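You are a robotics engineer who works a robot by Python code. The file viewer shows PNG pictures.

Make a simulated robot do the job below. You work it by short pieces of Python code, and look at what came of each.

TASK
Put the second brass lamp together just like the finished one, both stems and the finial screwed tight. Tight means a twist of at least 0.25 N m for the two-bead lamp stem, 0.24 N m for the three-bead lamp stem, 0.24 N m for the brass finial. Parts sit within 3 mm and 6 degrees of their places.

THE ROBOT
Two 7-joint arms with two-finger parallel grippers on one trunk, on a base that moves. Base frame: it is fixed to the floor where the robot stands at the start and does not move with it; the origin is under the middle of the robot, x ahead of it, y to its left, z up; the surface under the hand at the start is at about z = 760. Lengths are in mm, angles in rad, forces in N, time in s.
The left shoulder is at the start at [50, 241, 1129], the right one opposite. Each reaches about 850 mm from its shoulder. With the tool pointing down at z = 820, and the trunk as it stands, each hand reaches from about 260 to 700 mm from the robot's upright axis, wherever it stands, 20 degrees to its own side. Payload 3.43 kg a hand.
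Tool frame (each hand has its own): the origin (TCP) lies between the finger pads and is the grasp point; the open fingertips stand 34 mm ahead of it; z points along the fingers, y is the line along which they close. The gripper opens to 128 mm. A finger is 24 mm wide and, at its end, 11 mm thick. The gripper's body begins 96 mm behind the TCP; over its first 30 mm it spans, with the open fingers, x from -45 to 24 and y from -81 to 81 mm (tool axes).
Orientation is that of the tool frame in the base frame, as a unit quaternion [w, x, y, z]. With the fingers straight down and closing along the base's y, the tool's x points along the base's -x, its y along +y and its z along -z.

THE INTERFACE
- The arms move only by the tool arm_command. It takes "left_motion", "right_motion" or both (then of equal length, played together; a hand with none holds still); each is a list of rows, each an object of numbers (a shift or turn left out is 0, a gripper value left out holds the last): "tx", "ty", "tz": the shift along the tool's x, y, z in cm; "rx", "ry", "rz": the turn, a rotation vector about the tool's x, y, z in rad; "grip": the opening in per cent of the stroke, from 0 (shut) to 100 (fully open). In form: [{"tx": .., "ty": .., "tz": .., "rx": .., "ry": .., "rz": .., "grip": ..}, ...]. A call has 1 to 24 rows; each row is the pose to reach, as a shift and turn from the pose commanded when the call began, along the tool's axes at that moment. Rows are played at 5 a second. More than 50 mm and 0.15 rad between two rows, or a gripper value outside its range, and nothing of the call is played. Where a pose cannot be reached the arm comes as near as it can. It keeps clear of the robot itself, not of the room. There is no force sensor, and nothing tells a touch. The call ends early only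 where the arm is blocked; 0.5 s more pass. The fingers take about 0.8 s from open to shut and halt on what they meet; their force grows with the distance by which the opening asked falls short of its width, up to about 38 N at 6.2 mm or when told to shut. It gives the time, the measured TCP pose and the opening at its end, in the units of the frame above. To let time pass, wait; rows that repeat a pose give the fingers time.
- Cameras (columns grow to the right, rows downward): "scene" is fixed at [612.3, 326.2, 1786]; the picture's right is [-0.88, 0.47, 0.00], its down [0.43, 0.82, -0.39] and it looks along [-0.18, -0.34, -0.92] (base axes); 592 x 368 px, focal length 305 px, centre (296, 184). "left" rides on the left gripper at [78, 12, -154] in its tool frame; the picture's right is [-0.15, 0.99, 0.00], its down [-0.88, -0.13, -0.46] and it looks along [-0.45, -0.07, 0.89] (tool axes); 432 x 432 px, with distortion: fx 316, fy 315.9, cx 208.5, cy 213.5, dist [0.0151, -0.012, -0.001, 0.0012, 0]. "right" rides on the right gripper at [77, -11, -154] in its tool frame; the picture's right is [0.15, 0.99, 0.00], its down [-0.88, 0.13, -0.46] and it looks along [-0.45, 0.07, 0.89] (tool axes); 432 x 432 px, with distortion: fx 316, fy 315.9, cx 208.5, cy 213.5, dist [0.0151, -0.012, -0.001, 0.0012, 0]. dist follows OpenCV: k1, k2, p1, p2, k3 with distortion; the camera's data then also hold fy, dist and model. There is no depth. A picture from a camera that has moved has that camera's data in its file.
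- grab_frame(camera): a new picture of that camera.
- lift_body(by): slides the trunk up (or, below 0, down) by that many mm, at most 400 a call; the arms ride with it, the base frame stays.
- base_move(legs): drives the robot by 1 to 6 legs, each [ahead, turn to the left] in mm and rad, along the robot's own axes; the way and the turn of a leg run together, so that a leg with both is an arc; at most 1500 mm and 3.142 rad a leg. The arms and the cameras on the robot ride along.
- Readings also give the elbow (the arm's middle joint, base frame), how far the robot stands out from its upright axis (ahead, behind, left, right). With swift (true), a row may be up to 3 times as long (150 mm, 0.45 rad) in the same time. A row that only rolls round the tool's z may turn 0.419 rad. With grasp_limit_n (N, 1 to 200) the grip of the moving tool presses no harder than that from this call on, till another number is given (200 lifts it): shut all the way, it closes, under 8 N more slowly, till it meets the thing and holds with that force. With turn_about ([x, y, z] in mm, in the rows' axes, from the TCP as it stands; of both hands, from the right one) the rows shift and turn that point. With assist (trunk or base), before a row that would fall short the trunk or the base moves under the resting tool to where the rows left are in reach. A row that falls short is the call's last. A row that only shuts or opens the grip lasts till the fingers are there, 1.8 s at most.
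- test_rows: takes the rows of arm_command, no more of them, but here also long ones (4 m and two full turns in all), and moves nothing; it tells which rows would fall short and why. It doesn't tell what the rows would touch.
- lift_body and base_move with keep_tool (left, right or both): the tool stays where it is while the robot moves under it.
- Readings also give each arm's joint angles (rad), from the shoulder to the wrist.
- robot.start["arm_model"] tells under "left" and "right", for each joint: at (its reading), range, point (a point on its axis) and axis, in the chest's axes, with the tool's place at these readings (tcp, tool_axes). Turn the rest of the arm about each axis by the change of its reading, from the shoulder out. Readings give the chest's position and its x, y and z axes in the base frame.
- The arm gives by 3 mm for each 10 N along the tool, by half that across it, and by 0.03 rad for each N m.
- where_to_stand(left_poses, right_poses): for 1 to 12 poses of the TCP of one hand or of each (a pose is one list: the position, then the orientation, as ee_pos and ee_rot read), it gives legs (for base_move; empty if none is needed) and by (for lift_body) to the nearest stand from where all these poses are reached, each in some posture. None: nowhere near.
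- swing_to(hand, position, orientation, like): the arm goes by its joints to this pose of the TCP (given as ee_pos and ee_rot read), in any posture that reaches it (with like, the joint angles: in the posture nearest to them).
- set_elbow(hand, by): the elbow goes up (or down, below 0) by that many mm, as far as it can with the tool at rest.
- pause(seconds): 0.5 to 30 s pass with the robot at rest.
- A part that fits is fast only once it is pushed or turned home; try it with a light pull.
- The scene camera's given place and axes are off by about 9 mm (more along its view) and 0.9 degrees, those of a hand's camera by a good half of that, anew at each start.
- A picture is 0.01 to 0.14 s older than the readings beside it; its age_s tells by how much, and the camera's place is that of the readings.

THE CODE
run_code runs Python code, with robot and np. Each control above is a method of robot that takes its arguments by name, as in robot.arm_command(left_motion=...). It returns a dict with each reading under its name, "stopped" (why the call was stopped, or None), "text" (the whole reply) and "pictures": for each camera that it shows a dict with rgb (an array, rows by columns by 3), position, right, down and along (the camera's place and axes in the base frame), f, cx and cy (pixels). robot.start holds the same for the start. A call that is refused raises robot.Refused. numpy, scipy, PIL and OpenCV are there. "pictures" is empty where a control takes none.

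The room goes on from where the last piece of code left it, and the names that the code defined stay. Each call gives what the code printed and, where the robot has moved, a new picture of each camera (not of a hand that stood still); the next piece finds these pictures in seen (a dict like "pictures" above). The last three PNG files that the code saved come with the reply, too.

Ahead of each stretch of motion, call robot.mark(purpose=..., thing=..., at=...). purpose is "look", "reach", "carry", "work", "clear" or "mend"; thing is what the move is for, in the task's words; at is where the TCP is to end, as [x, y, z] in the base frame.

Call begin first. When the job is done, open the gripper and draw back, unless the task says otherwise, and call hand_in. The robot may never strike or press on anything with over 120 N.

Request:
begin()

```text
The code runs in /workdir/runs/start0.
time_s: 0.0
left_ee_pos: [360.6, 96.0, 1030.1]
left_ee_rot: [0.0, -0.001, 1.0, 0.0]
left_opening: 128.2
left_joint angles: [1.894, 0.553, -1.47, 1.976, 1.934, -1.707, 1.461]
left_elbow: [308.6, 387.3, 1219.6]
right_ee_pos: [397.1, -191.7, 1111.0]
right_ee_rot: [-0.001, 0.001, 1.0, 0.001]
right_opening: 128.1
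right_joint angles: [1.96, 0.742, -1.346, 1.789, -1.155, 1.965, -1.974]
right_elbow: [271.1, -437.8, 1224.9]
trunk travel left (down, up): [-300.0, 101.0]
robot x, y, heading: [3.6, 0.7, 0.0]
stands out: [442.0, 280.0, 446.0, 503.0]
chest position: [0.4, -0.3, 1128.3]
chest axes: [[1.0, 0.0, 0.0], [0.0, 1.0, 0.0], [0.0, 0.0, 1.0]]
at 0 s; pictures: scene, right, left
```

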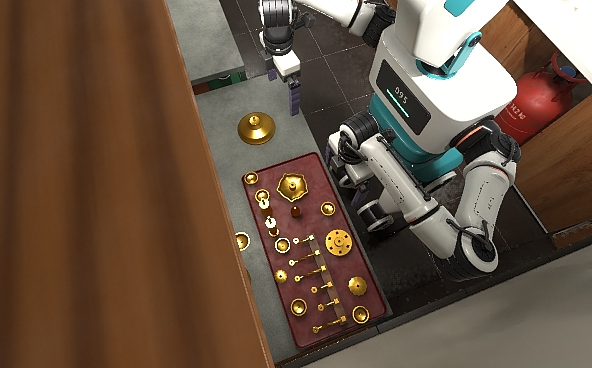

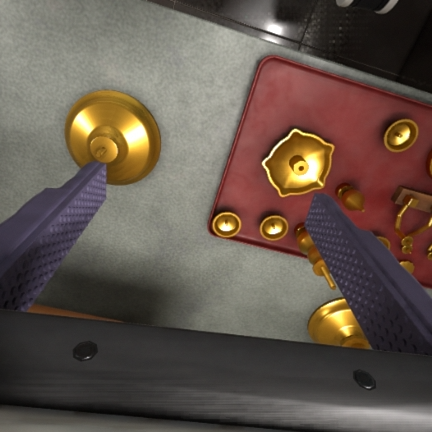

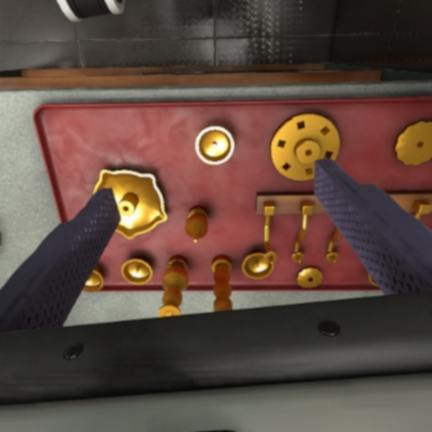

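```python
import numpy as np, cv2, json
from PIL import Image
print(robot.start.keys())
for k,v in robot.start.items():
    if k not in ('pictures',): print(k, v)
P=robot.start['pictures']
for k,v in P.items():
    print(k,{a:(b if a!='rgb' else b.shape) for a,b in v.items()})
def up(rgb,box=None,s=3,name='a.png'):
    im=Image.fromarray(rgb)
    if box: im=im.crop(box)
    im=im.resize((int(im.width*s),int(im.height*s)),Image.BICUBIC)
    im.save(name)
up(P['scene']['rgb'],(210,90,410,368),4,'s.png')
up(P['left']['rgb'],None,3,'l.png')
up(P['right']['rgb'],None,3,'r.png')
```

```text
dict_keys(['stopped', 'text', 'time_s', 'left_ee_pos', 'left_ee_rot', 'left_opening', 'left_joint angles', 'left_elbow', 'right_ee_pos', 'right_ee_rot', 'right_opening', 'right_joint angles', 'right_elbow', 'trunk travel left (down, up)', 'robot x, y, heading', 'stands out', 'chest position', 'chest axes', 'pictures', 'arm_model'])
stopped None
text time_s: 0.0
left_ee_pos: [360.6, 96.0, 1030.1]
left_ee_rot: [0.0, -0.001, 1.0, 0.0]
left_opening: 128.2
left_joint angles: [1.894, 0.553, -1.47, 1.976, 1.934, -1.707, 1.461]
left_elbow: [308.6, 387.3, 1219.6]
right_ee_pos: [397.1, -191.7, 1111.0]
right_ee_rot: [-0.001, 0.001, 1.0, 0.001]
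right_opening: 128.1
right_joint angles: [1.96, 0.742, -1.346, 1.789, -1.155, 1.965, -1.974]
right_elbow: [271.1, -437.8, 1224.9]
trunk travel left (down, up): [-300.0, 101.0]
robot x, y, heading: [3.6, 0.7, 0.0]
stands out: [442.0, 280.0, 446.0, 503.0]
chest position: [0.4, -0.3, 1128.3]
chest axes: [[1.0, 0.0, 0.0], [0.0, 1.0, 0.0], [0.0, 0.0, 1.0]]
time_s 0.0
left_ee_pos [360.6, 96.0, 1030.1]
left_ee_rot [0.0, -0.001, 1.0, 0.0]
left_opening 128.2
left_joint angles [1.894, 0.553, -1.47, 1.976, 1.934, -1.707, 1.461]
left_elbow [308.6, 387.3, 1219.6]
right_ee_pos [397.1, -191.7, 1111.0]
right_ee_rot [-0.001, 0.001, 1.0, 0.001]
right_opening 128.1
right_joint angles [1.96, 0.742, -1.346, 1.789, -1.155, 1.965, -1.974]
right_elbow [271.1, -437.8, 1224.9]
trunk travel left (down, up) [-300.0, 101.0]
robot x, y, heading [3.6, 0.7, 0.0]
stands out [442.0, 280.0, 446.0, 503.0]
chest position [0.4, -0.3, 1128.3]
chest axes [[1.0, 0.0, 0.0], [0.0, 1.0, 0.0], [0.0, 0.0, 1.0]]
arm_model {'left': {'at': [1.89438, 0.55379, -1.46904, 1.97536, 1.93417, -1.70606, 1.46067], 'range': [[-1.15192, 2.96706], [-0.40143, 2.56563], [-2.56563, 2.56563], [0.03491, 2.51327], [-2.86234, 2.86234], [-2.00713, 2.00713], [-3.00197, 3.00197]], 'point': [[50.0, 176.7, 0.0], [50.0, 241.1, 0.0], [125.0, 290.1, 25.2], [309.3, 387.3, 89.1], [338.2, 295.7, 109.1], [360.4, 94.8, 136.6], [360.4, 94.8, 81.6]], 'axis': [[0.0, -1.0, 0.0], [-0.318, 0.0, 0.9481], [-0.8064, -0.526, -0.2704], [0.3669, -0.0863, -0.9262], [-0.1089, 0.9848, -0.1349], [-0.9939, -0.1099, 0.0002], [0.0002, 0.0001, 1.0]], 'slides': [False, False, False, False, False, False, False], 'tcp': [360.4, 94.8, -99.4], 'tool_axes': [[-1.0, 0.0, 0.0002], [0.0, 1.0, -0.0001], [-0.0002, -0.0001, -1.0]]}, 'right': {'at': [1.96035, 0.74107, -1.34617, 1.78931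, -1.15523, 1.96454, -1.97379], 'range': [[-1.15192, 2.96706], [-0.40143, 2.56563], [-2.56563, 2.56563], [0.03491, 2.51327], [-2.86234, 2.86234], [-2.00713, 2.00713], [-3.00197, 3.00197]], 'point': [[50.0, -176.8, 0.0], [50.0, -241.2, 0.0], [113.5, -303.9, 26.1], [272.0, -436.0, 96.0], [322.6, -364.7, 140.3], [396.8, -191.6, 218.8], [396.8, -191.5, 163.8]], 'axis': [[0.0, -1.0, 0.0], [0.3798, 0.0, -0.9251], [0.6824, -0.6751, 0.2802], [-0.5094, -0.1643, 0.8447], [0.3639, 0.8484, 0.3845], [-0.9191, 0.394, 0.0004], [0.0, 0.0009, -1.0]], 'slides': [False, False, False, False, False, False, False], 'tcp': [396.8, -191.4, -17.2], 'tool_axes': [[-1.0, 0.002, 0.0], [0.002, 1.0, 0.0009], [0.0, 0.0009, -1.0]]}}
scene {'position': array([ 612.3,  326.2, 1786. ]), 'right': array([-0.8846,  0.4663,  0.    ]), 'down': array([ 0.43  ,  0.8157, -0.3869]), 'along': array([-0.1804, -0.3422, -0.9221]), 'f': 305.0, 'cx': 296.0, 'cy': 184.0, 'age_s': 0.094, 'rgb': (368, 592, 3)}
right {'position': array([ 319.9, -203.6, 1265.5]), 'right': array([-0.1438,  0.9896,  0.0017]), 'down': array([0.8813, 0.1272, 0.4551]), 'along': array([ 0.4502,  0.0669, -0.8905]), 'f': 316.0, 'cx': 208.5, 'cy': 213.5, 'fy': 315.9, 'dist': array([ 0.0151, -0.012 , -0.001 ,  0.0012,  0.    ]), 'model': 'radial', 'age_s': 0.028, 'rgb': (432, 432, 3)}
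left {'position': array([ 282.2,  106.8, 1183.4]), 'right': array([1.469e-01, 9.891e-01, 8.000e-04]), 'down': array([ 0.8811, -0.1312,  0.4544]), 'along': array([ 0.4496, -0.0661, -0.8908]), 'f': 316.0, 'cx': 208.5, 'cy': 213.5, 'fy': 315.9, 'dist': array([ 0.0151, -0.012 , -0.001 ,  0.0012,  0.    ]), 'model': 'radial', 'age_s': 0.031, 'rgb': (432, 432, 3)}
at 0 s; pictures: s.png, l.png, r.png
```

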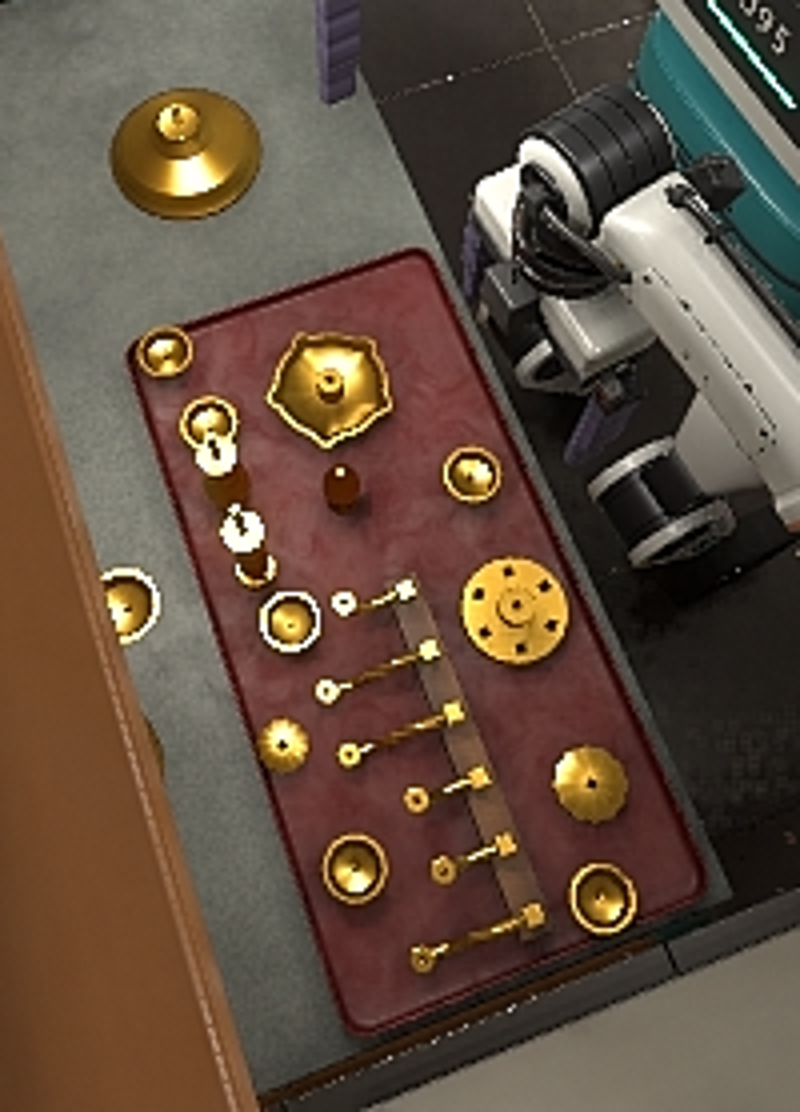

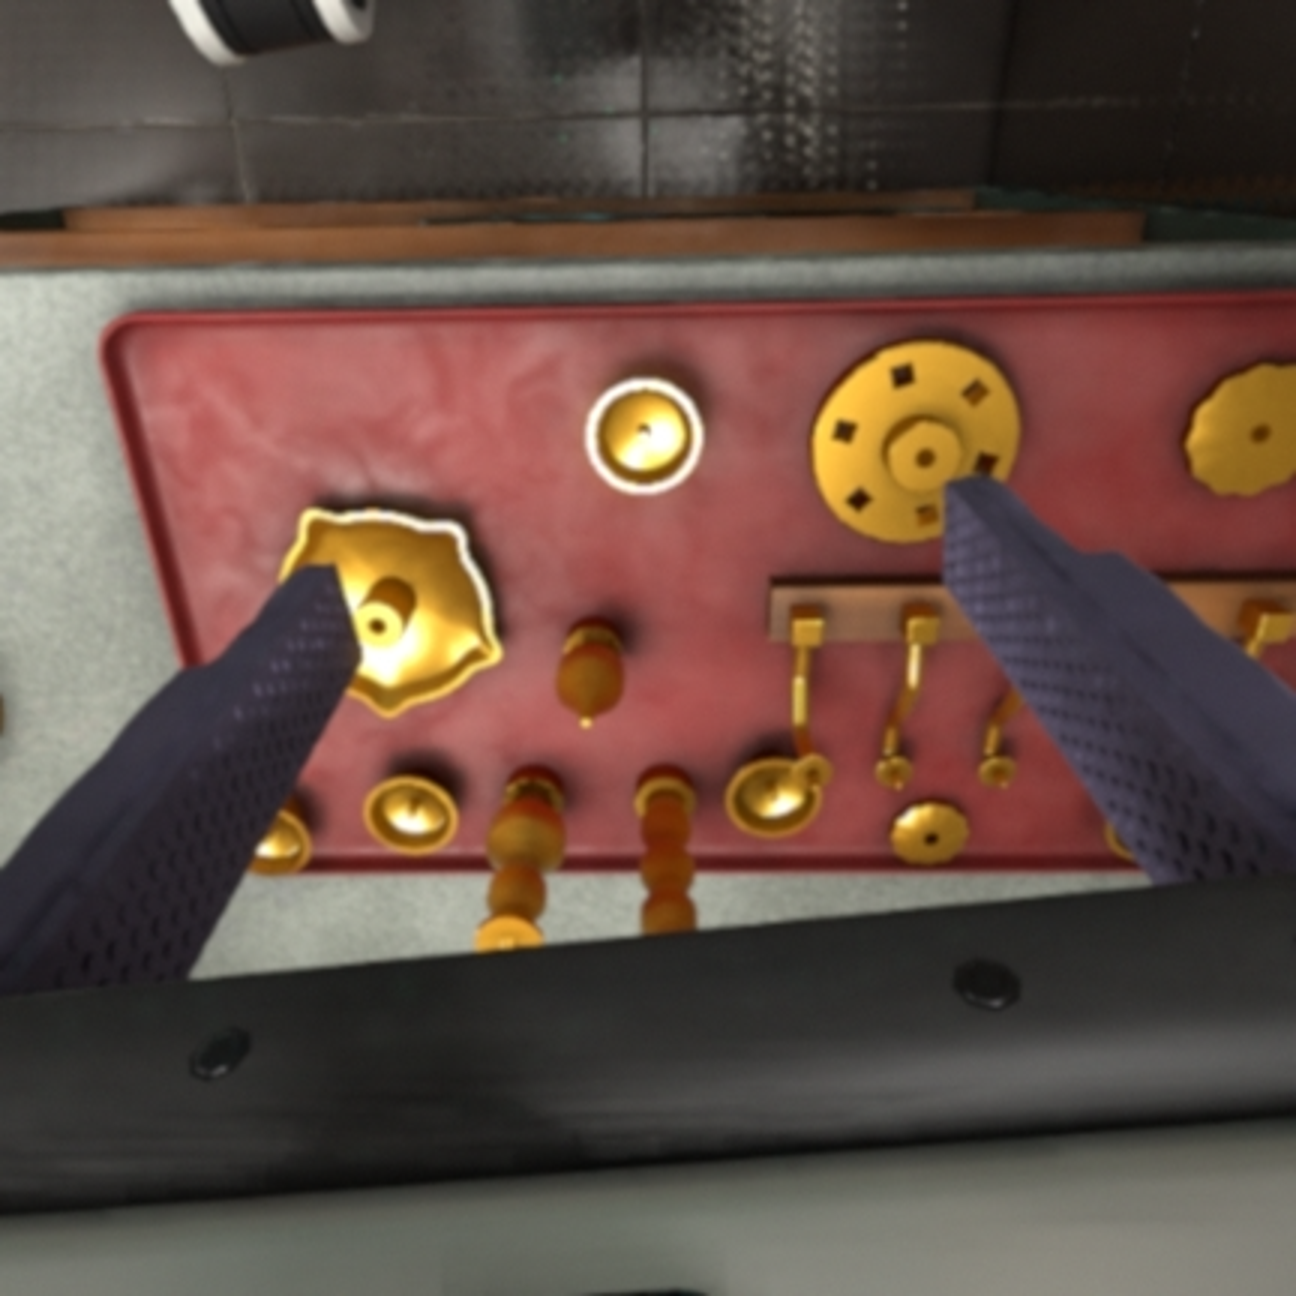

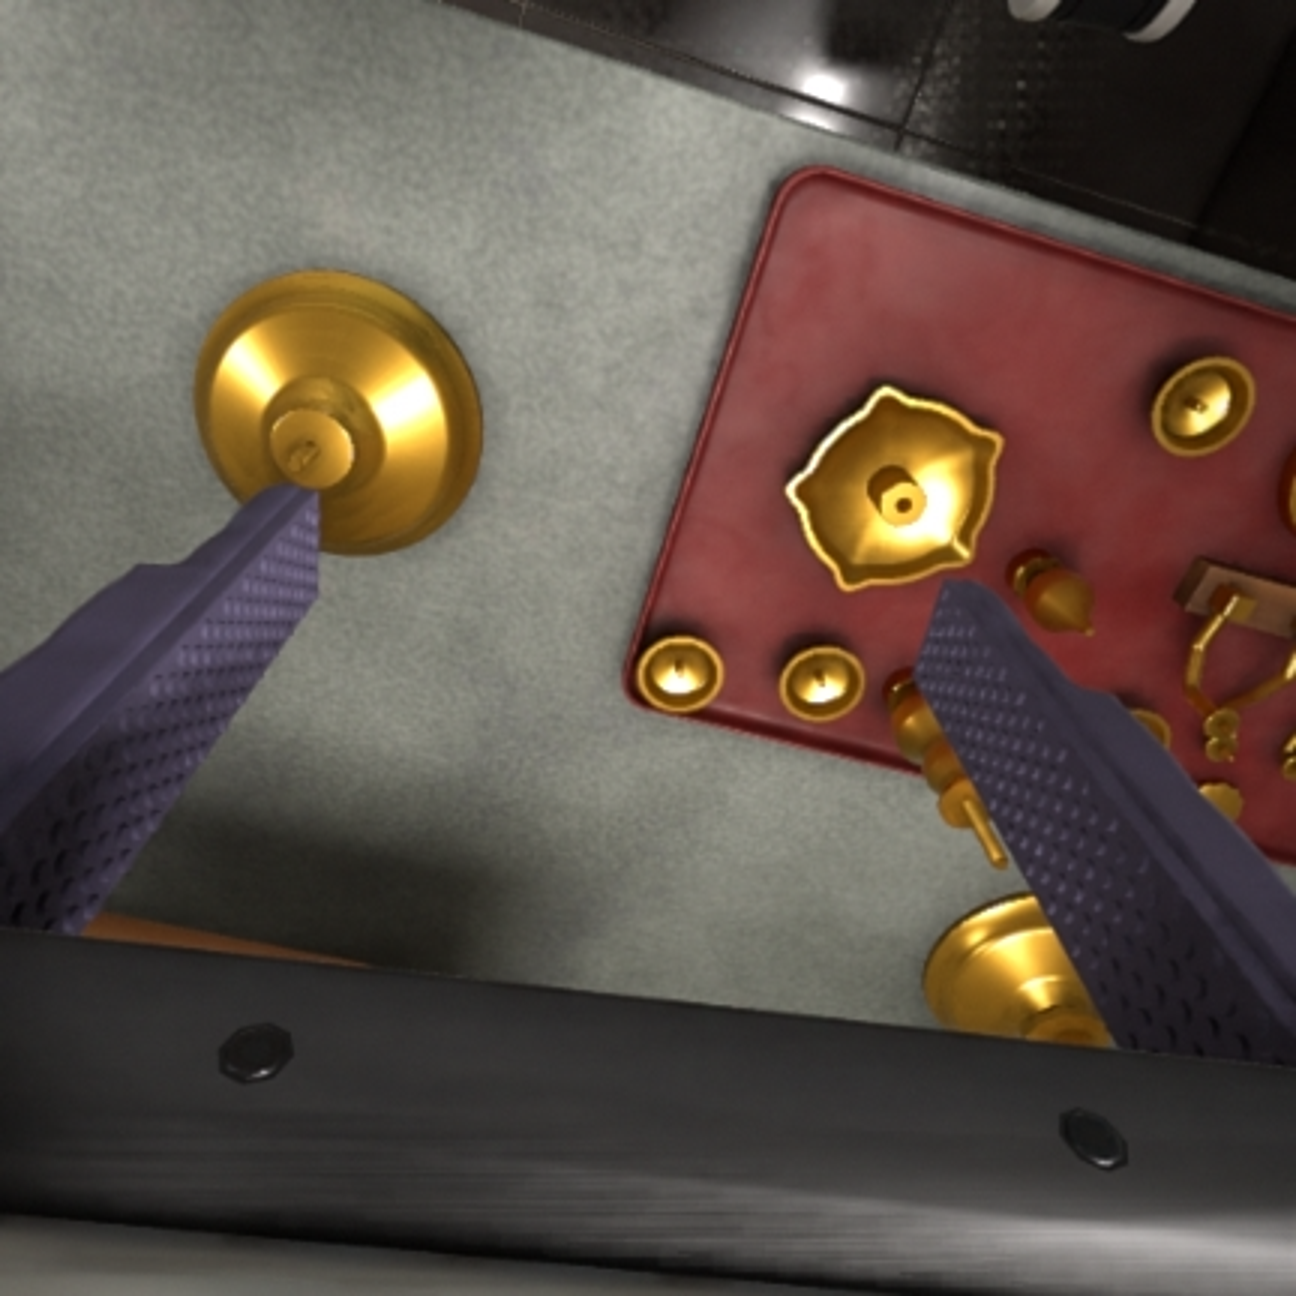

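```python
from scipy.spatial.transform import Rotation as Rot
from scipy.optimize import least_squares
np.set_printoptions(precision=1,suppress=True,linewidth=160)
def Rcam(c):
    M=np.array([c['right'],c['down'],c['along']]).T
    U,_,V=np.linalg.svd(M); return U@V
def ray(c,u,v):
    if 'dist' in c:
        K=np.array([[c['f'],0,c['cx']],[0,c['fy'],c['cy']],[0,0,1]])
        x,y=cv2.undistortPoints(np.array([[[u,v]]],float),K,np.array(c['dist']))[0,0]
    else: x,y=(u-c['cx'])/c['f'],(v-c['cy'])/c['f']
    d=Rcam(c)@np.array([x,y,1.]); return np.array(c['position'],float),d/np.linalg.norm(d)
def proj(c,X):
    X=np.atleast_2d(np.array(X,float)); p=(X-c['position'])@Rcam(c)
    x,y=p[:,0]/p[:,2],p[:,1]/p[:,2]
    if 'dist' in c:
        k1,k2,p1,p2,k3=c['dist']; r2=x*x+y*y; g=1+k1*r2+k2*r2*r2+k3*r2**3
        x,y=x*g+2*p1*x*y+p2*(r2+2*x*x), y*g+p1*(r2+2*y*y)+2*p2*x*y
    return np.stack([c['f']*x+c['cx'],c.get('fy',c['f'])*y+c['cy']],1)
def atz(c,u,v,z):
    o,d=ray(c,u,v); return o+d*(z-o[2])/d[2]
def tri(obs):
    A=np.zeros((3,3));b=np.zeros(3)
    for c,u,v in obs:
        o,d=ray(c,u,v);M=np.eye(3)-np.outer(d,d);A+=M;b+=M@o
    X=np.linalg.solve(A,b)
    return X,[np.round(proj(c,X)[0]-[u,v],1).tolist() for c,u,v in obs]
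S,L,Rr=P['scene'],P['left'],P['right']
s_=lambda u,v:(S,210+u/4-.5,90+v/4-.5)
l_=lambda u,v:(L,u/3-.5,v/3-.5)
r_=lambda u,v:(Rr,u/3-.5,v/3-.5)
print('dish top',tri([s_(330,381),l_(377,625),r_(903,504)]))
print('finial tip',tri([s_(340,471),l_(586,722),r_(1090,632)]))
print('cup a',tri([s_(472,475),l_(645,436),r_(1203,406)]))
print('cup b',tri([s_(209,425),l_(411,814),r_(822,683)]))
print('cup c',tri([s_(165,352),r_(680,674)]))
print('hub',tri([s_(516,605),l_(925,457)]))
print('disc big',tri([s_(592,783),l_(1260,433)]))
print('disc small',tri([s_(283,745),l_(931,838)]))
print('base top',tri([s_(177,122),r_(312,448)]))
print('2bead top',tri([s_(216,455),l_(509,938),r_(965,803)]))
print('arm1',tri([s_(406,589),l_(808,630),r_(1240,607)]),tri([s_(343,603),l_(811,772),r_(1222,727)]))
print('fin base', atz(*r_(1040,980),770))
for u,v in [(165,0),(215,180),(270,366)]:
    for z in (1300,1400,1500): print(atz(S,u,v,z))
print('counter', atz(*r_(90,914),760),atz(*r_(370,966),760), atz(*l_(600,255),760))
print('left wall',atz(*s_(260,1100),760),atz(*s_(730,895),760))
```

```text
dish top (array([445.3, -37.1, 810.9]), [[-2.3, 1.9], [-7.1, 0.5], [6.0, -4.5]])
finial tip (array([481. ,  52.7, 857.4]), [[-2.1, 1.7], [-6.6, 1.5], [6.7, -4.5]])
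cup a (array([379. ,  92.6, 809.4]), [[-2.4, 1.7], [-6.1, -0.7], [7.6, -4.3]])
cup b (array([553.4, -51.2, 805.5]), [[-1.9, 1.7], [-6.7, 1.9], [5.2, -4.2]])
cup c (array([ 555.4, -134.1,  817.5]), [[-2.0, -0.8], [3.5, -2.9]])
hub (array([398.2, 204.7, 831.1]), [[-0.4, -0.2], [0.9, -0.7]])
disc big (array([414.1, 344.6, 807.7]), [[-1.3, -0.3], [3.0, -2.5]])
disc small (array([606.8, 212.6, 802.8]), [[0.2, 0.2], [-0.6, 0.3]])
base top (array([ 450.2, -320.5,  852. ]), [[-1.1, -0.7], [3.0, -2.0]])
2bead top (array([564.3,   6.1, 888.6]), [[-1.9, 1.9], [-7.2, 3.3], [5.8, -5.1]])
arm1 (array([473.9, 151.4, 815.2]), [[-2.3, 1.2], [-5.0, 0.7], [7.1, -3.9]]) (array([526.5, 144.3, 848.7]), [[-2.1, 1.2], [-4.6, 2.0], [6.5, -4.6]])
fin base [797.2 164.9 770. ]
[ 570.  -403.9 1300. ]
[ 578.7 -253.7 1400. ]
[ 587.4 -103.4 1500. ]
[ 638.2   73.5 1300. ]
[ 632.9  125.5 1400. ]
[ 627.5  177.5 1500. ]
[ 676.2  370.4 1300. ]
[ 663.   361.3 1400. ]
[ 649.9  352.2 1500. ]
counter [ 840.9 -506.8  760. ] [ 863.1 -312.1  760. ] [316.4  90.7 760. ]
left wall [733.9 422.1 760. ] [351.  468.1 760. ]
at 0 s; pictures: none, as the robot has not moved
```

```python
import pickle
def q2R(q): return Rot.from_quat([q[1],q[2],q[3],q[0]]).as_matrix()
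def R2q(R):
    x,y,z,w=Rot.from_matrix(R).as_quat(); return [w,x,y,z]
Rz=lambda a:Rot.from_rotvec([0,0,a]).as_matrix()
Ry=lambda a:Rot.from_rotvec([0,a,0]).as_matrix()
Rx=lambda a:Rot.from_rotvec([a,0,0]).as_matrix()
D0=np.diag([-1.,1,-1])
rad=np.radians
def ori(yaw=0,tilt=0,roll=0):
    # fingers down, leaned 'tilt' deg toward heading 'yaw' deg, then rolled about tool z
    return Rz(rad(yaw))@Ry(-rad(tilt))@D0@Rz(rad(roll))
st=robot.start
CMD={h:[np.array(st[h+'_ee_pos'],float),q2R(st[h+'_ee_rot'])] for h in('left','right')}
last=st
LOG=[]
def logpics(res,tag):
    for k,c in res['pictures'].items():
        e=dict(c); e['cam']=k; e['tag']=tag; e['t']=res.get('time_s')
        if k!='scene' and k+'_ee_pos' in res:
            e['pos']=np.array(res[k+'_ee_pos']); e['rot']=q2R(res[k+'_ee_rot']); e['open']=res[k+'_opening']; e['q']=res[k+'_joint angles']
            e['cmd']=[CMD[k][0].copy(),CMD[k][1].copy()]
        LOG.append(e)
logpics(st,'start')
def rows_from(h,poses):
    p0,R0=CMD[h]; rows=[]
    for p,R,g in poses:
        t=R0.T@(np.array(p)-p0)/10; r=Rot.from_matrix(R0.T@R).as_rotvec()
        d=dict(tx=float(t[0]),ty=float(t[1]),tz=float(t[2]),rx=float(r[0]),ry=float(r[1]),rz=float(r[2]))
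        if g is not None: d['grip']=float(np.clip(g/128*100,0,100))
        rows.append(d)
    return rows
for z in (900,950,1000,1050): print(z,atz(S,240.5,241,z))
print(atz(S,250,280,760))
for uv in [(925,985),(1030,895),(990,1033)]: print(atz(*r_(*uv),765))
tp=np.array([520,130,1085.]);tR=ori(0,60)
r=robot.test_rows(left_motion=rows_from('left',[(tp,tR,None)]))
print(r['text'])
```

```text
900 [666.6  81.5 900. ]
950 [663.5  95.3 950. ]
1000 [ 660.5  109.1 1000. ]
1050 [ 657.4  122.9 1050. ]
[699.1 173.1 760. ]
[818.9  88.1 765. ]
[726.3 134.9 765. ]
[859.8 150.1 765. ]
every row is in reach
at 0 s; pictures: scene
```

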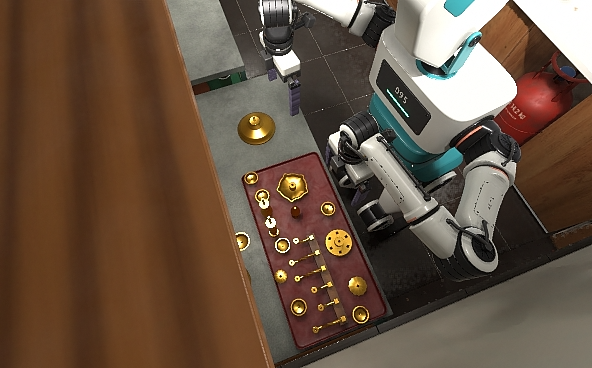

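```python
from scipy.spatial.transform import Slerp
from scipy.interpolate import PchipInterpolator
def path(h,wps,v=40.,w=0.125,n=None,g0=None):
    """smooth path from the commanded pose through waypoints [(p,R,grip)], eased at both ends"""
    p0,R0=CMD[h]
    ps=[p0]+[np.array(x[0],float) for x in wps]; Rs=[R0]+[x[1] for x in wps]
    gs=[GR[h]]
    for x in wps: gs.append(gs[-1] if x[2] is None else x[2])
    d=[max(np.linalg.norm(ps[i+1]-ps[i])/v,Rot.from_matrix(Rs[i].T@Rs[i+1]).magnitude()/w,0.3) for i in range(len(wps))]
    s=np.r_[0,np.cumsum(d)]
    fp=PchipInterpolator(s,np.array(ps)); sl=Slerp(s,Rot.from_matrix(Rs))
    N=n or int(np.ceil(s[-1]+1.0))
    while True:
        k=np.arange(N); wt=np.minimum(1,np.minimum((k+1)/2.0,(N-k)/2.4)); u=np.cumsum(wt)/wt.sum()*s[-1]; u[-1]=s[-1]
        out=[(fp(x),sl(min(x,s[-1])).as_matrix(),float(np.interp(x,s,gs))) for x in u]
        pp=[p0]+[o[0] for o in out]; RR=[R0]+[o[1] for o in out]
        ok=all(np.linalg.norm(pp[i+1]-pp[i])<49 and Rot.from_matrix(RR[i].T@RR[i+1]).magnitude()<0.147 for i in range(N))
        if ok: break
        N+=1
    if all(x[2] is None for x in wps): out=[(a,b,None) for a,b,c in out]
    return out
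GR={'left':128.,'right':128.}
def show(res,hs=('left','right')):
    for h in hs:
        p=np.array(res[h+'_ee_pos']);R=q2R(res[h+'_ee_rot'])
        e=Rot.from_matrix(R@CMD[h][1].T).as_rotvec()*1000
        print(h,p,'err',p-CMD[h][0],'rot(mrad)',e,'open',res[h+'_opening'],'q',np.round(res[h+'_joint angles'],2).tolist())
    if res['stopped']: print('STOPPED',res['stopped'])
def play(left=None,right=None,tag='',quiet=False,**kw):
    global last
    seqs={h:list(x) for h,x in(('left',left),('right',right)) if x}
    N=max(len(x) for x in seqs.values())
    for h in seqs: seqs[h]+= [seqs[h][-1]]*(N-len(seqs[h]))
    nch=int(np.ceil(N/24)); sz=int(np.ceil(N/nch))
    for i in range(0,N,sz):
        res=robot.arm_command(**{h+'_motion':rows_from(h,x[i:i+sz]) for h,x in seqs.items()},**kw)
        for h,x in seqs.items():
            e=x[i:i+sz][-1]; CMD[h]=[np.array(e[0],float),e[1].copy()]
            for y in x[i:i+sz]:
                if y[2] is not None: GR[h]=y[2]
        last=res; logpics(res,tag)
        if res['stopped']: print(res['text']); break
    if not quiet: show(res,list(seqs))
    return res
def test(left=None,right=None):
    kw={}
    for h,x in(('left',left),('right',right)):
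        if x:
            idx=np.unique(np.linspace(0,len(x)-1,min(24,len(x))).round().astype(int))
            kw[h+'_motion']=rows_from(h,[x[i] for i in idx])
    print(robot.test_rows(**kw)['text'])
tp=np.array([520,135,1085.]);tR=ori(0,60)
robot.mark(purpose='look',thing='finished brass lamp',at=tp.tolist())
res=play(left=path('left',[(tp,tR,None)]),tag='look1')
print(res['text']); print(res['pictures'].keys())
up(res['pictures']['left']['rgb'][::-1,::-1].copy(),None,3,'l.png')
```

```text
left [ 521.   134.7 1084.8] err [ 1.  -0.3 -0.2] rot(mrad) [ 1.  -0.  -1.7] open 128.2 q [1.92, 0.73, -1.66, 2.26, 0.82, -1.49, 1.58]
time_s: 2.5
left_ee_pos: [521.0, 134.7, 1084.8]
left_ee_rot: [0.5, 0.001, 0.866, 0.0]
left_opening: 128.2
left_joint angles: [1.925, 0.73, -1.66, 2.26, 0.819, -1.491, 1.585]
left_elbow: [279.0, 431.4, 1216.0]
right_ee_pos: [397.1, -191.7, 1111.0]
right_ee_rot: [-0.001, 0.001, 1.0, 0.001]
right_opening: 128.1
right_joint angles: [1.958, 0.742, -1.347, 1.791, -1.155, 1.963, -1.974]
right_elbow: [271.1, -437.8, 1224.9]
left joints allow a turn about the tool's z of: [5.061, -2.967]
trunk travel left (down, up): [-300.0, 101.0]
robot x, y, heading: [3.6, 0.7, 0.0]
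stands out: [557.0, 280.0, 493.0, 503.0]
chest position: [-1.9, -0.3, 1129.5]
chest axes: [[1.0, 0.0, 0.0], [0.0, 1.0, 0.0], [0.0, 0.0, 1.0]]
dict_keys([])
Traceback (most recent call last):
  File "code4", line 57, in <module>
    up(res['pictures']['left']['rgb'][::-1,::-1].copy(),None,3,'l.png')
       ~~~~~~~~~~~~~~~^^^^^^^^
KeyError: 'left'
at 2 s; pictures: scene, left
```

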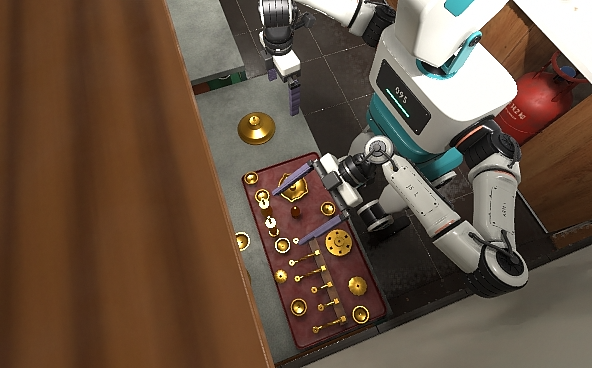

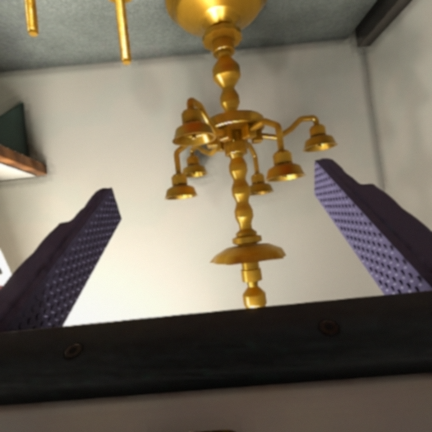

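```python
def snap(cam,n=4,tag=''):
    ims=[]
    for i in range(n):
        r=robot.grab_frame(camera=cam); c=r['pictures'][cam]; ims.append(c['rgb'].astype(np.float32))
    e=dict(c); e['cam']=cam; e['tag']=tag; e['t']=r.get('time_s')
    e['rgb']=np.clip(np.mean(ims,0),0,255).round().astype(np.uint8); e['noise']=float(np.std(ims[0]-ims[-1]))
    if cam!='scene':
        src=r if cam+'_ee_pos' in r else last
        e['pos']=np.array(src[cam+'_ee_pos']); e['rot']=q2R(src[cam+'_ee_rot']); e['open']=src[cam+'_opening']; e['q']=src[cam+'_joint angles']
        e['cmd']=[CMD[cam][0].copy(),CMD[cam][1].copy()]
    LOG.append(e); e['id']=len(LOG)-1
    return e
for i,e in enumerate(LOG): e['id']=i
A=snap('left',4,'look1'); print(A['noise'],A['t'],A['id'],A['position'],A['pos'])
print(A['rot'].T@(A['position']-A['pos']), LOG[2]['rot'].T@(LOG[2]['position']-LOG[2]['pos']))
up(A['rgb'][::-1,::-1].copy(),(80,110,300,432),4,'l.png')
up(A['rgb'][::-1,::-1].copy(),(85,220,275,350),7,'l2.png')
```

```text
4.76633358001709 None 3 [ 349.4  147.1 1096.1] [ 521.   134.7 1084.8]
[  76.    12.1 -154.3] [  78.4   11.  -153.3]
at 2 s; pictures: l.png, l2.png
```

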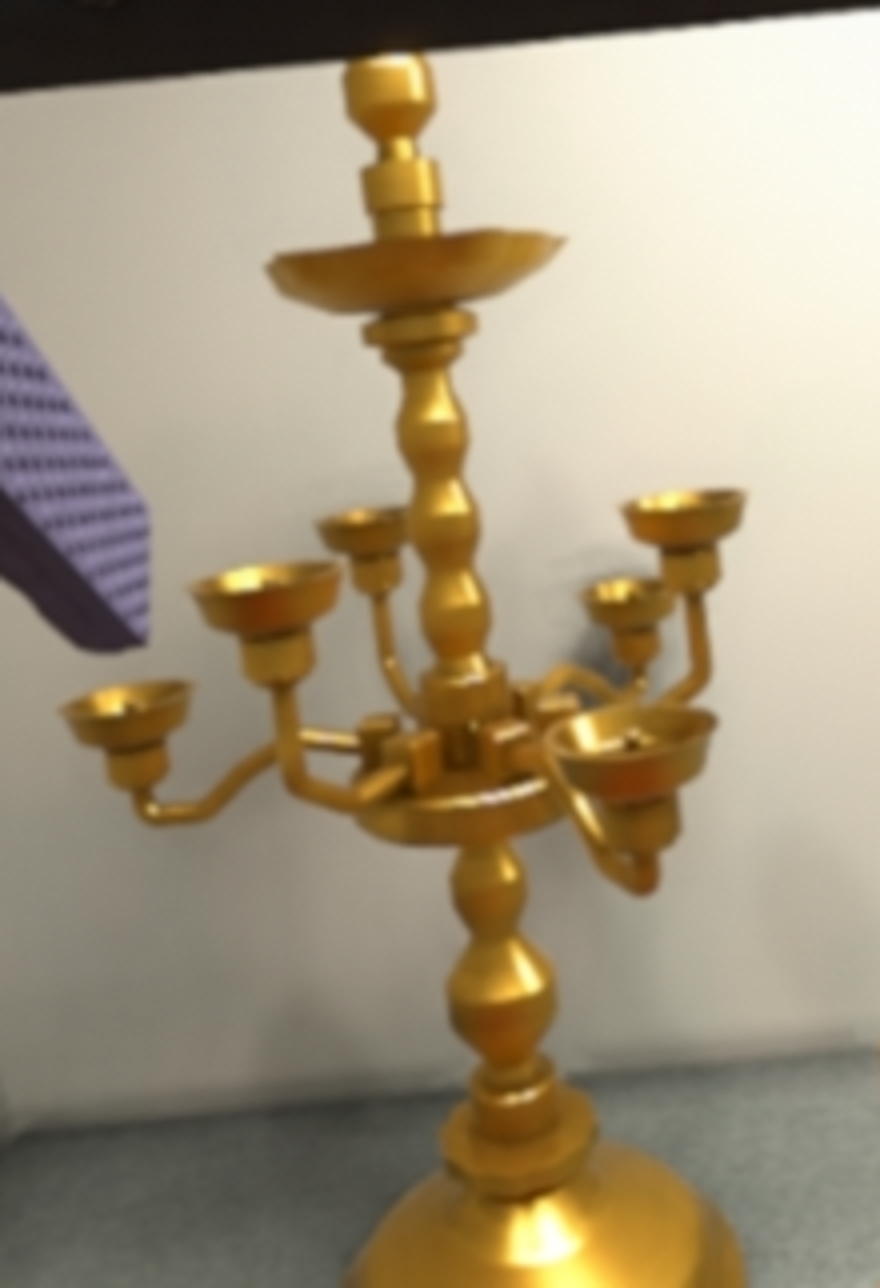

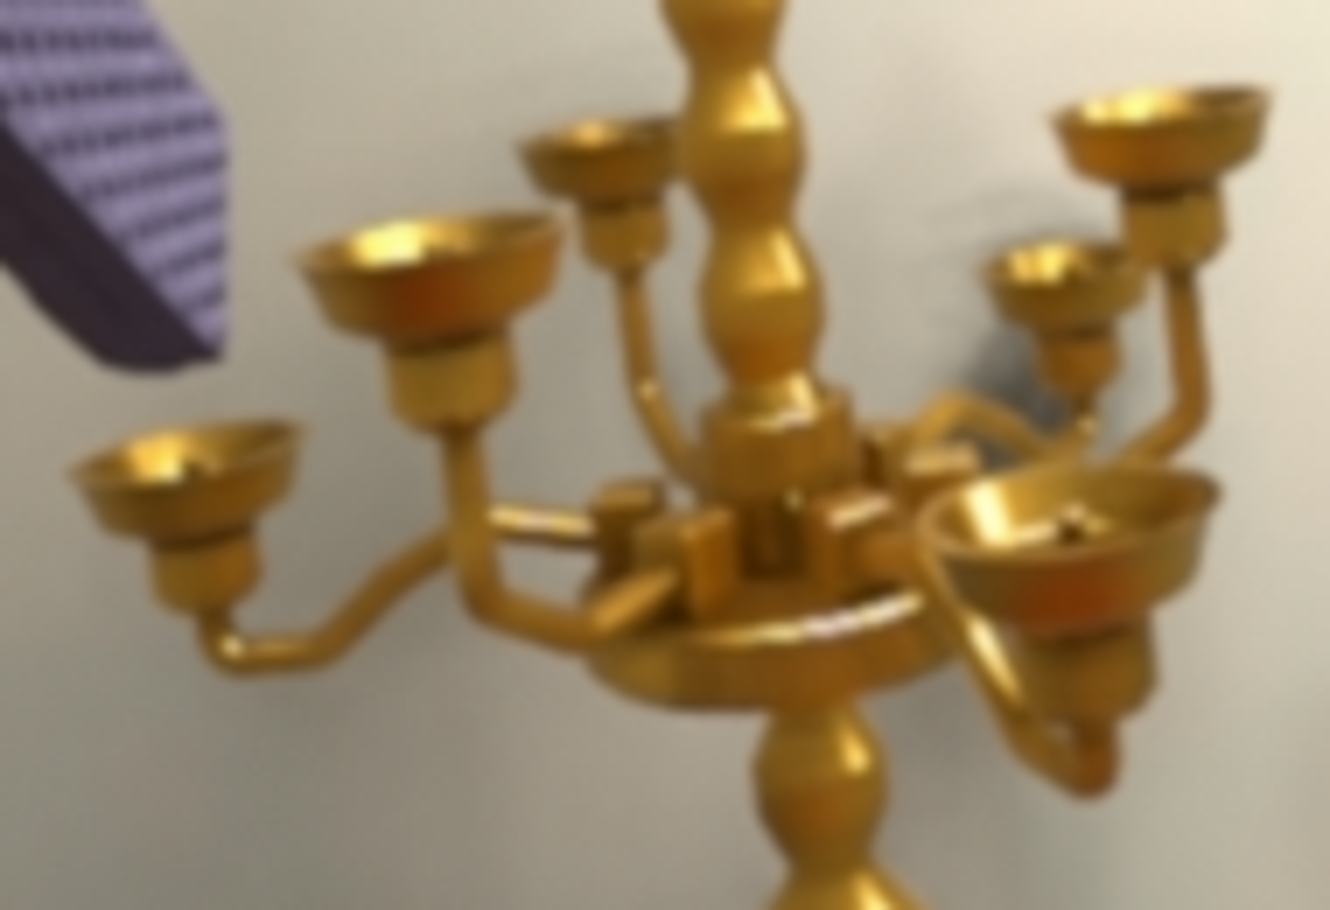

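```python
S2=snap('scene',6,'look1')
up(S2['rgb'],(280,0,592,368),3.5,'s.png')
up(S['rgb'],(300,100,450,260),7,'s2.png')
up(A['rgb'][::-1,::-1].copy(),None,3,'l.png')
q=lambda R:[float(x) for x in R2q(R)]
lp=[[450,-320,900]+q(ori(-45)),[450,-320,1200]+q(ori(-45)),[414,345,810]+q(ori(-8)),[420,430,820]+q(ori(-8)),[580,320,820]+q(ori(-8)),[555,-134,820]+q(ori(-8)),[500,-410,1000]+q(ori(-45))]
rp=[[450,-320,830]+q(ori(30,60))]
r=robot.where_to_stand(left_poses=lp,right_poses=rp); print(r['text'])
print('wheel',tri([(S,373,213),l_(275,25),r_(1100,10)]))
```

```text
legs: [[0.0, -1.571], [75.0, 0.0], [0.0, 0.524]]
by: -100.0
wheel (array([210.5,  51.8, 698.5]), [[-17.7, -22.7], [66.0, -12.1], [22.7, -6.3]])
at 2 s; pictures: scene, s.png, s2.png, l.png
```

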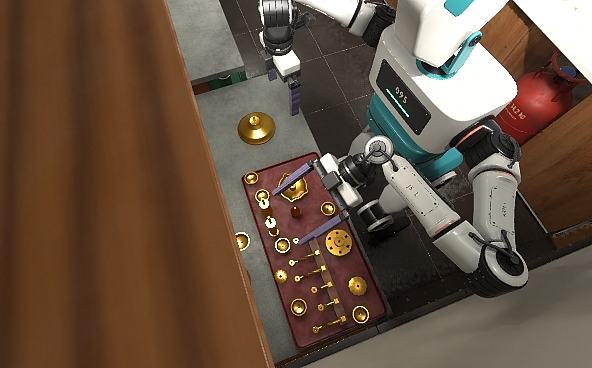

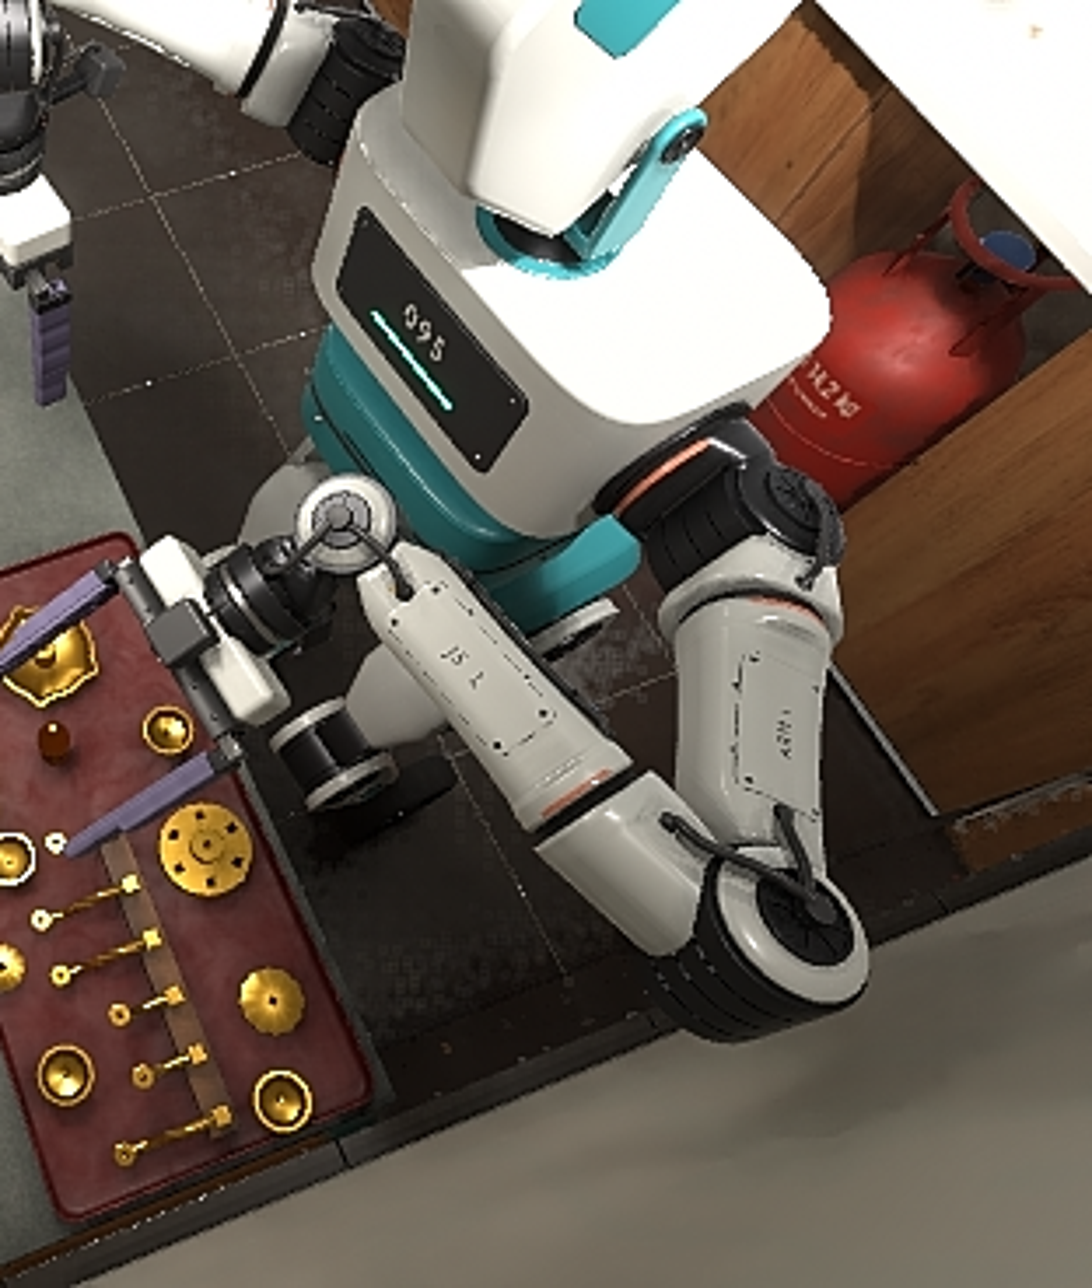

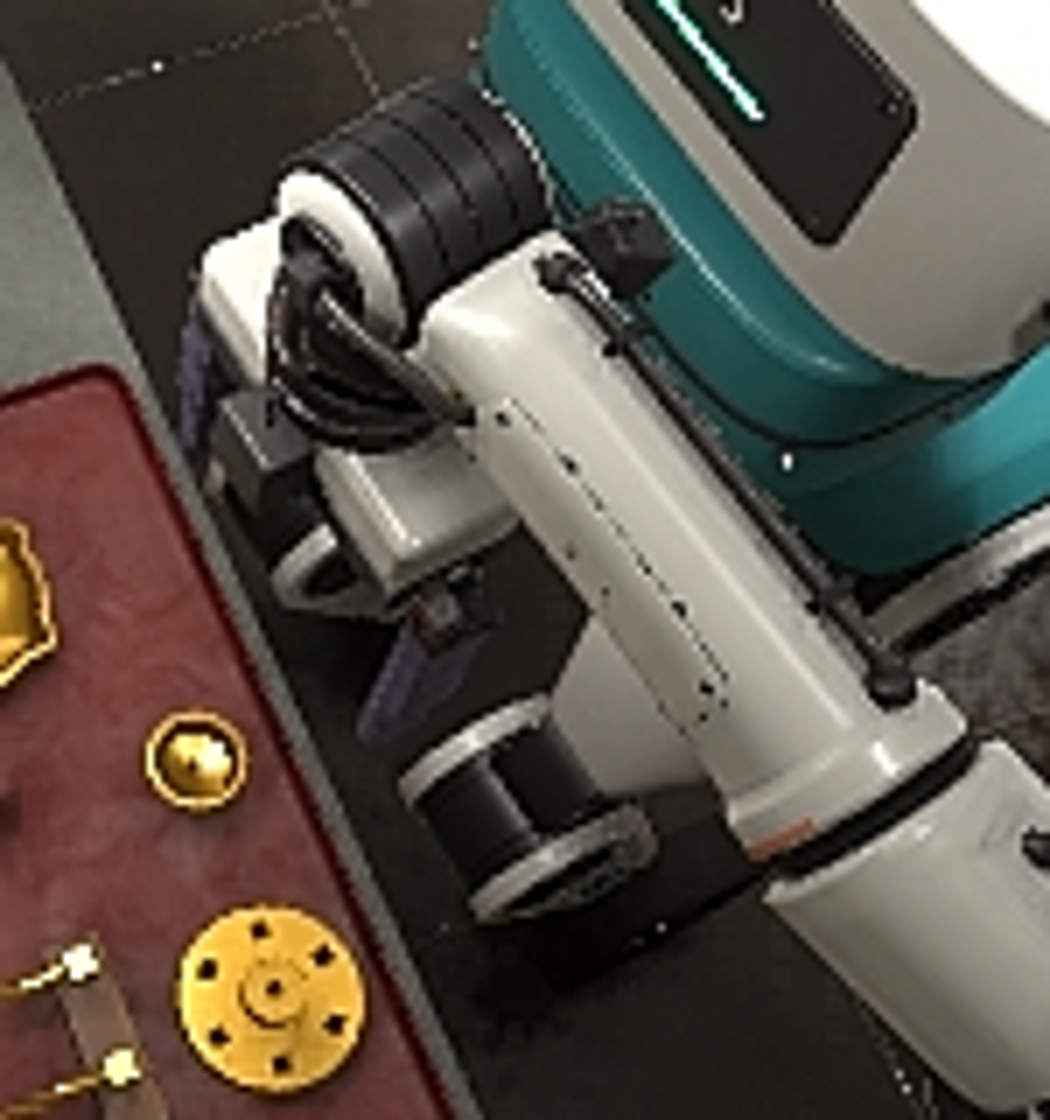

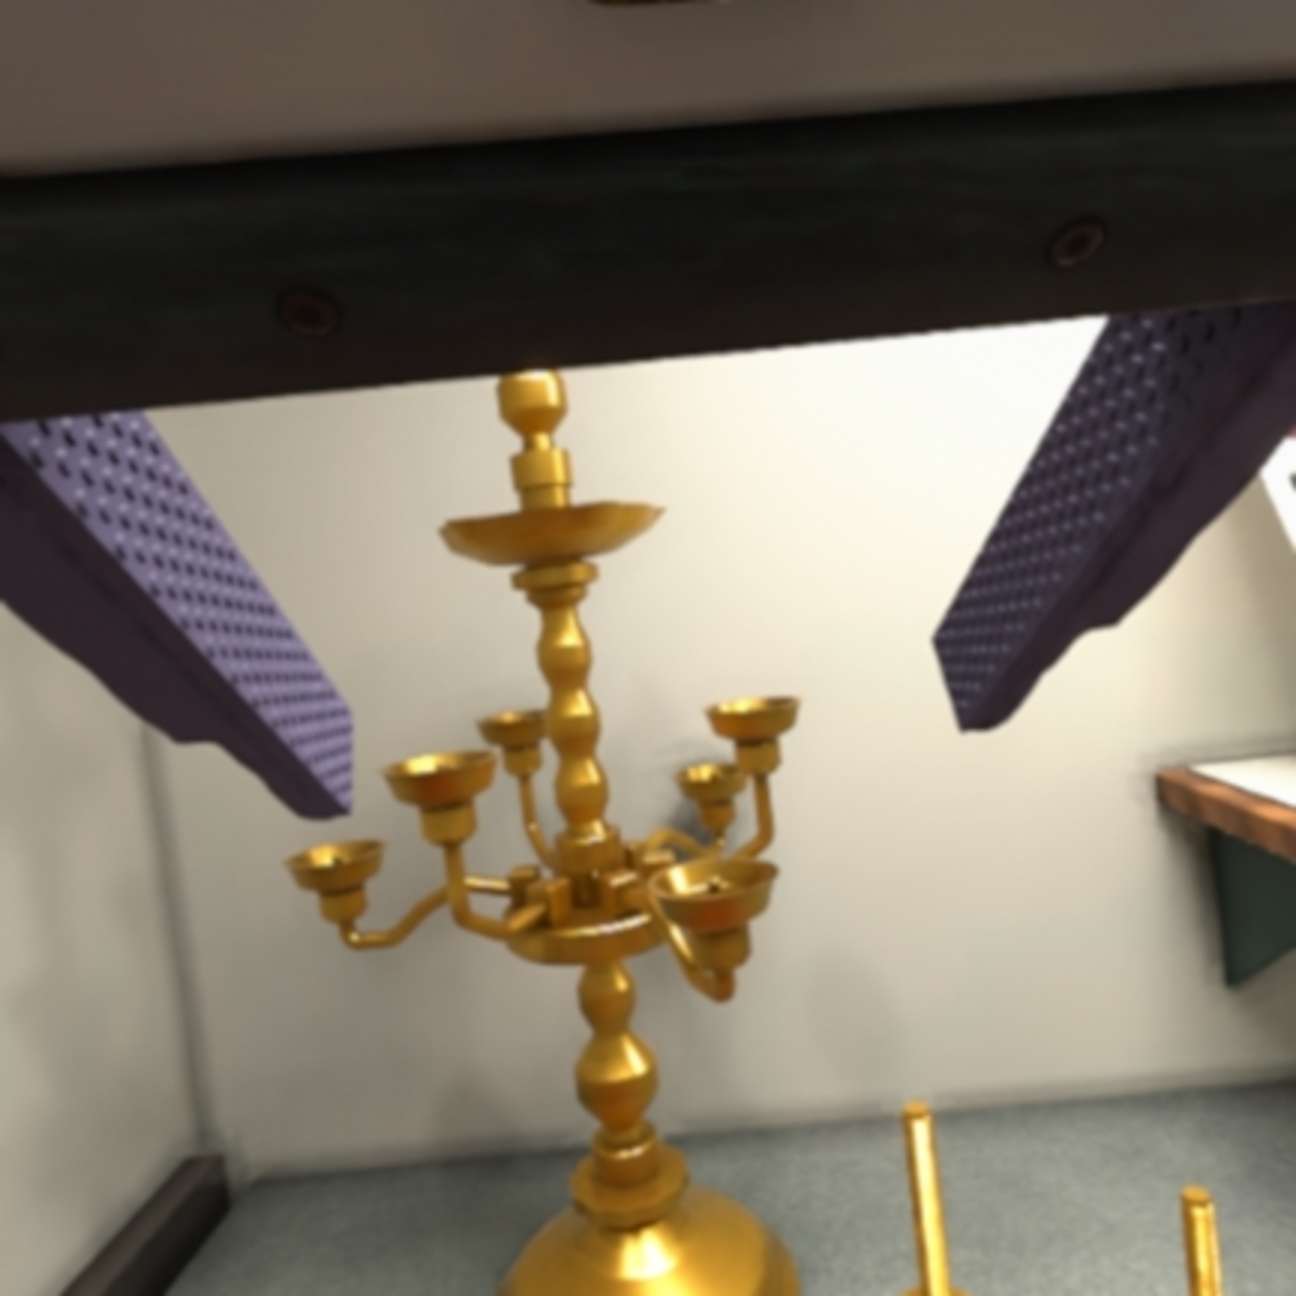

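```python
t_=lambda u,v:(S,280+u/3.5-.5,v/3.5-.5)
w_=lambda u,v:(S,300+u/7-.5,100+v/7-.5)
a_=lambda u,v:(A,431-(u/3-.5),431-(v/3-.5))
print('drum L', tri([w_(470,790),l_(275,25)]), tri([w_(470,790),r_(1100,10)]), tri([l_(275,25),r_(1100,10)]))
print('drum R', tri([w_(280,540),l_(275,25)]), tri([w_(280,540),r_(1100,10)]))
for z in (0,100,300,500): print(z,atz(*w_(520,800),z),atz(*t_(570,625),z),atz(*w_(330,580),z))
print('back cab floor',atz(*t_(938,815),0),atz(*t_(835,670),0),'top',atz(*t_(1090,285),760),atz(*t_(815,5),760))
print('skirting',[atz(*t_(*uv),0) for uv in[(400,1045),(900,835),(420,1130),(940,905)]])
print('cup f',atz(*s_(604,898),800),'cup e',atz(*s_(355,869),800),'arm6',atz(*s_(532,914),812),'tray corner',atz(*s_(705,890),775),atz(*s_(350,1035),775))
print('corner',atz(*a_(230,1205),760),atz(*a_(130,1296),760),atz(*a_(1290,1082),760),atz(*a_(240,1183),760))
print('counter edge',atz(*t_(88,405),760),atz(*t_(385,1070),760),atz(*r_(440,0),760),atz(*r_(1290,287),760),atz(*l_(0,270),760),atz(*l_(1290,245),760))
print('counter right end',atz(S,197,95,760),atz(S,268,73,760))
up(S2['rgb'],(150,0,330,130),6,'s.png')
up(S2['rgb'],(250,230,592,368),4,'s2.png')
```

```text
drum L (array([ 305. ,  140.1, 1060.7]), [[1.0, -29.7], [215.3, 97.3]]) (array([169.4, 108.3, 500.3]), [[-4.6, 1.1], [7.7, -10.8]]) (array([229.7, -10.8, 780. ]), [[2.5, 7.6], [2.2, -6.6]])
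drum R (array([192.1, -68.4, 575.5]), [[-0.4, -0.5], [1.6, -0.5]]) (array([243.5,  -5.4, 756.5]), [[2.8, -0.9], [-5.5, 8.9]])
0 [-65.   58.9   0. ] [-585.3   63.9    0. ] [ -27.5 -196.4    0. ]
100 [-27.1  73.9 100. ] [-518.2   78.6  100. ] [   8.3 -167.1  100. ]
300 [ 48.8 103.8 300. ] [-384.1  108.   300. ] [  79.9 -108.6  300. ]
500 [124.6 133.8 500. ] [-250.   137.3  500. ] [151.6 -50.1 500. ]
back cab floor [-916.2  637.9    0. ] [-950.8  356.5    0. ] top [-919.   109.7  760. ] [-973.1 -419.   760. ]
skirting [array([104.7, 514.3,   0. ]), array([-833.7,  633.2,    0. ]), array([147.7, 628.9,   0. ]), array([-806.3,  750.3,    0. ])]
cup f [445.2 420.6 800. ] cup e [599.6 316.6 800. ] arm6 [499.6 404.  812. ] tray corner [369.7 454.2 775. ] [655.5 414.4 775. ]
corner [946.2 419.5 760. ] [873.7 445.6 760. ] [ 884.8 -233.   760. ] [969.8 422.1 760. ]
counter edge [ 240.6 -304.2  760. ] [344.6 445.3 760. ] [ 271.4 -293.7  760. ] [331.  133.7 760. ] [ 285.7 -157.5  760. ] [355.  371.5 760. ]
counter right end [ 588.5 -601.4  760. ] [ 276.5 -569.3  760. ]
at 2 s; pictures: s.png, s2.png
```

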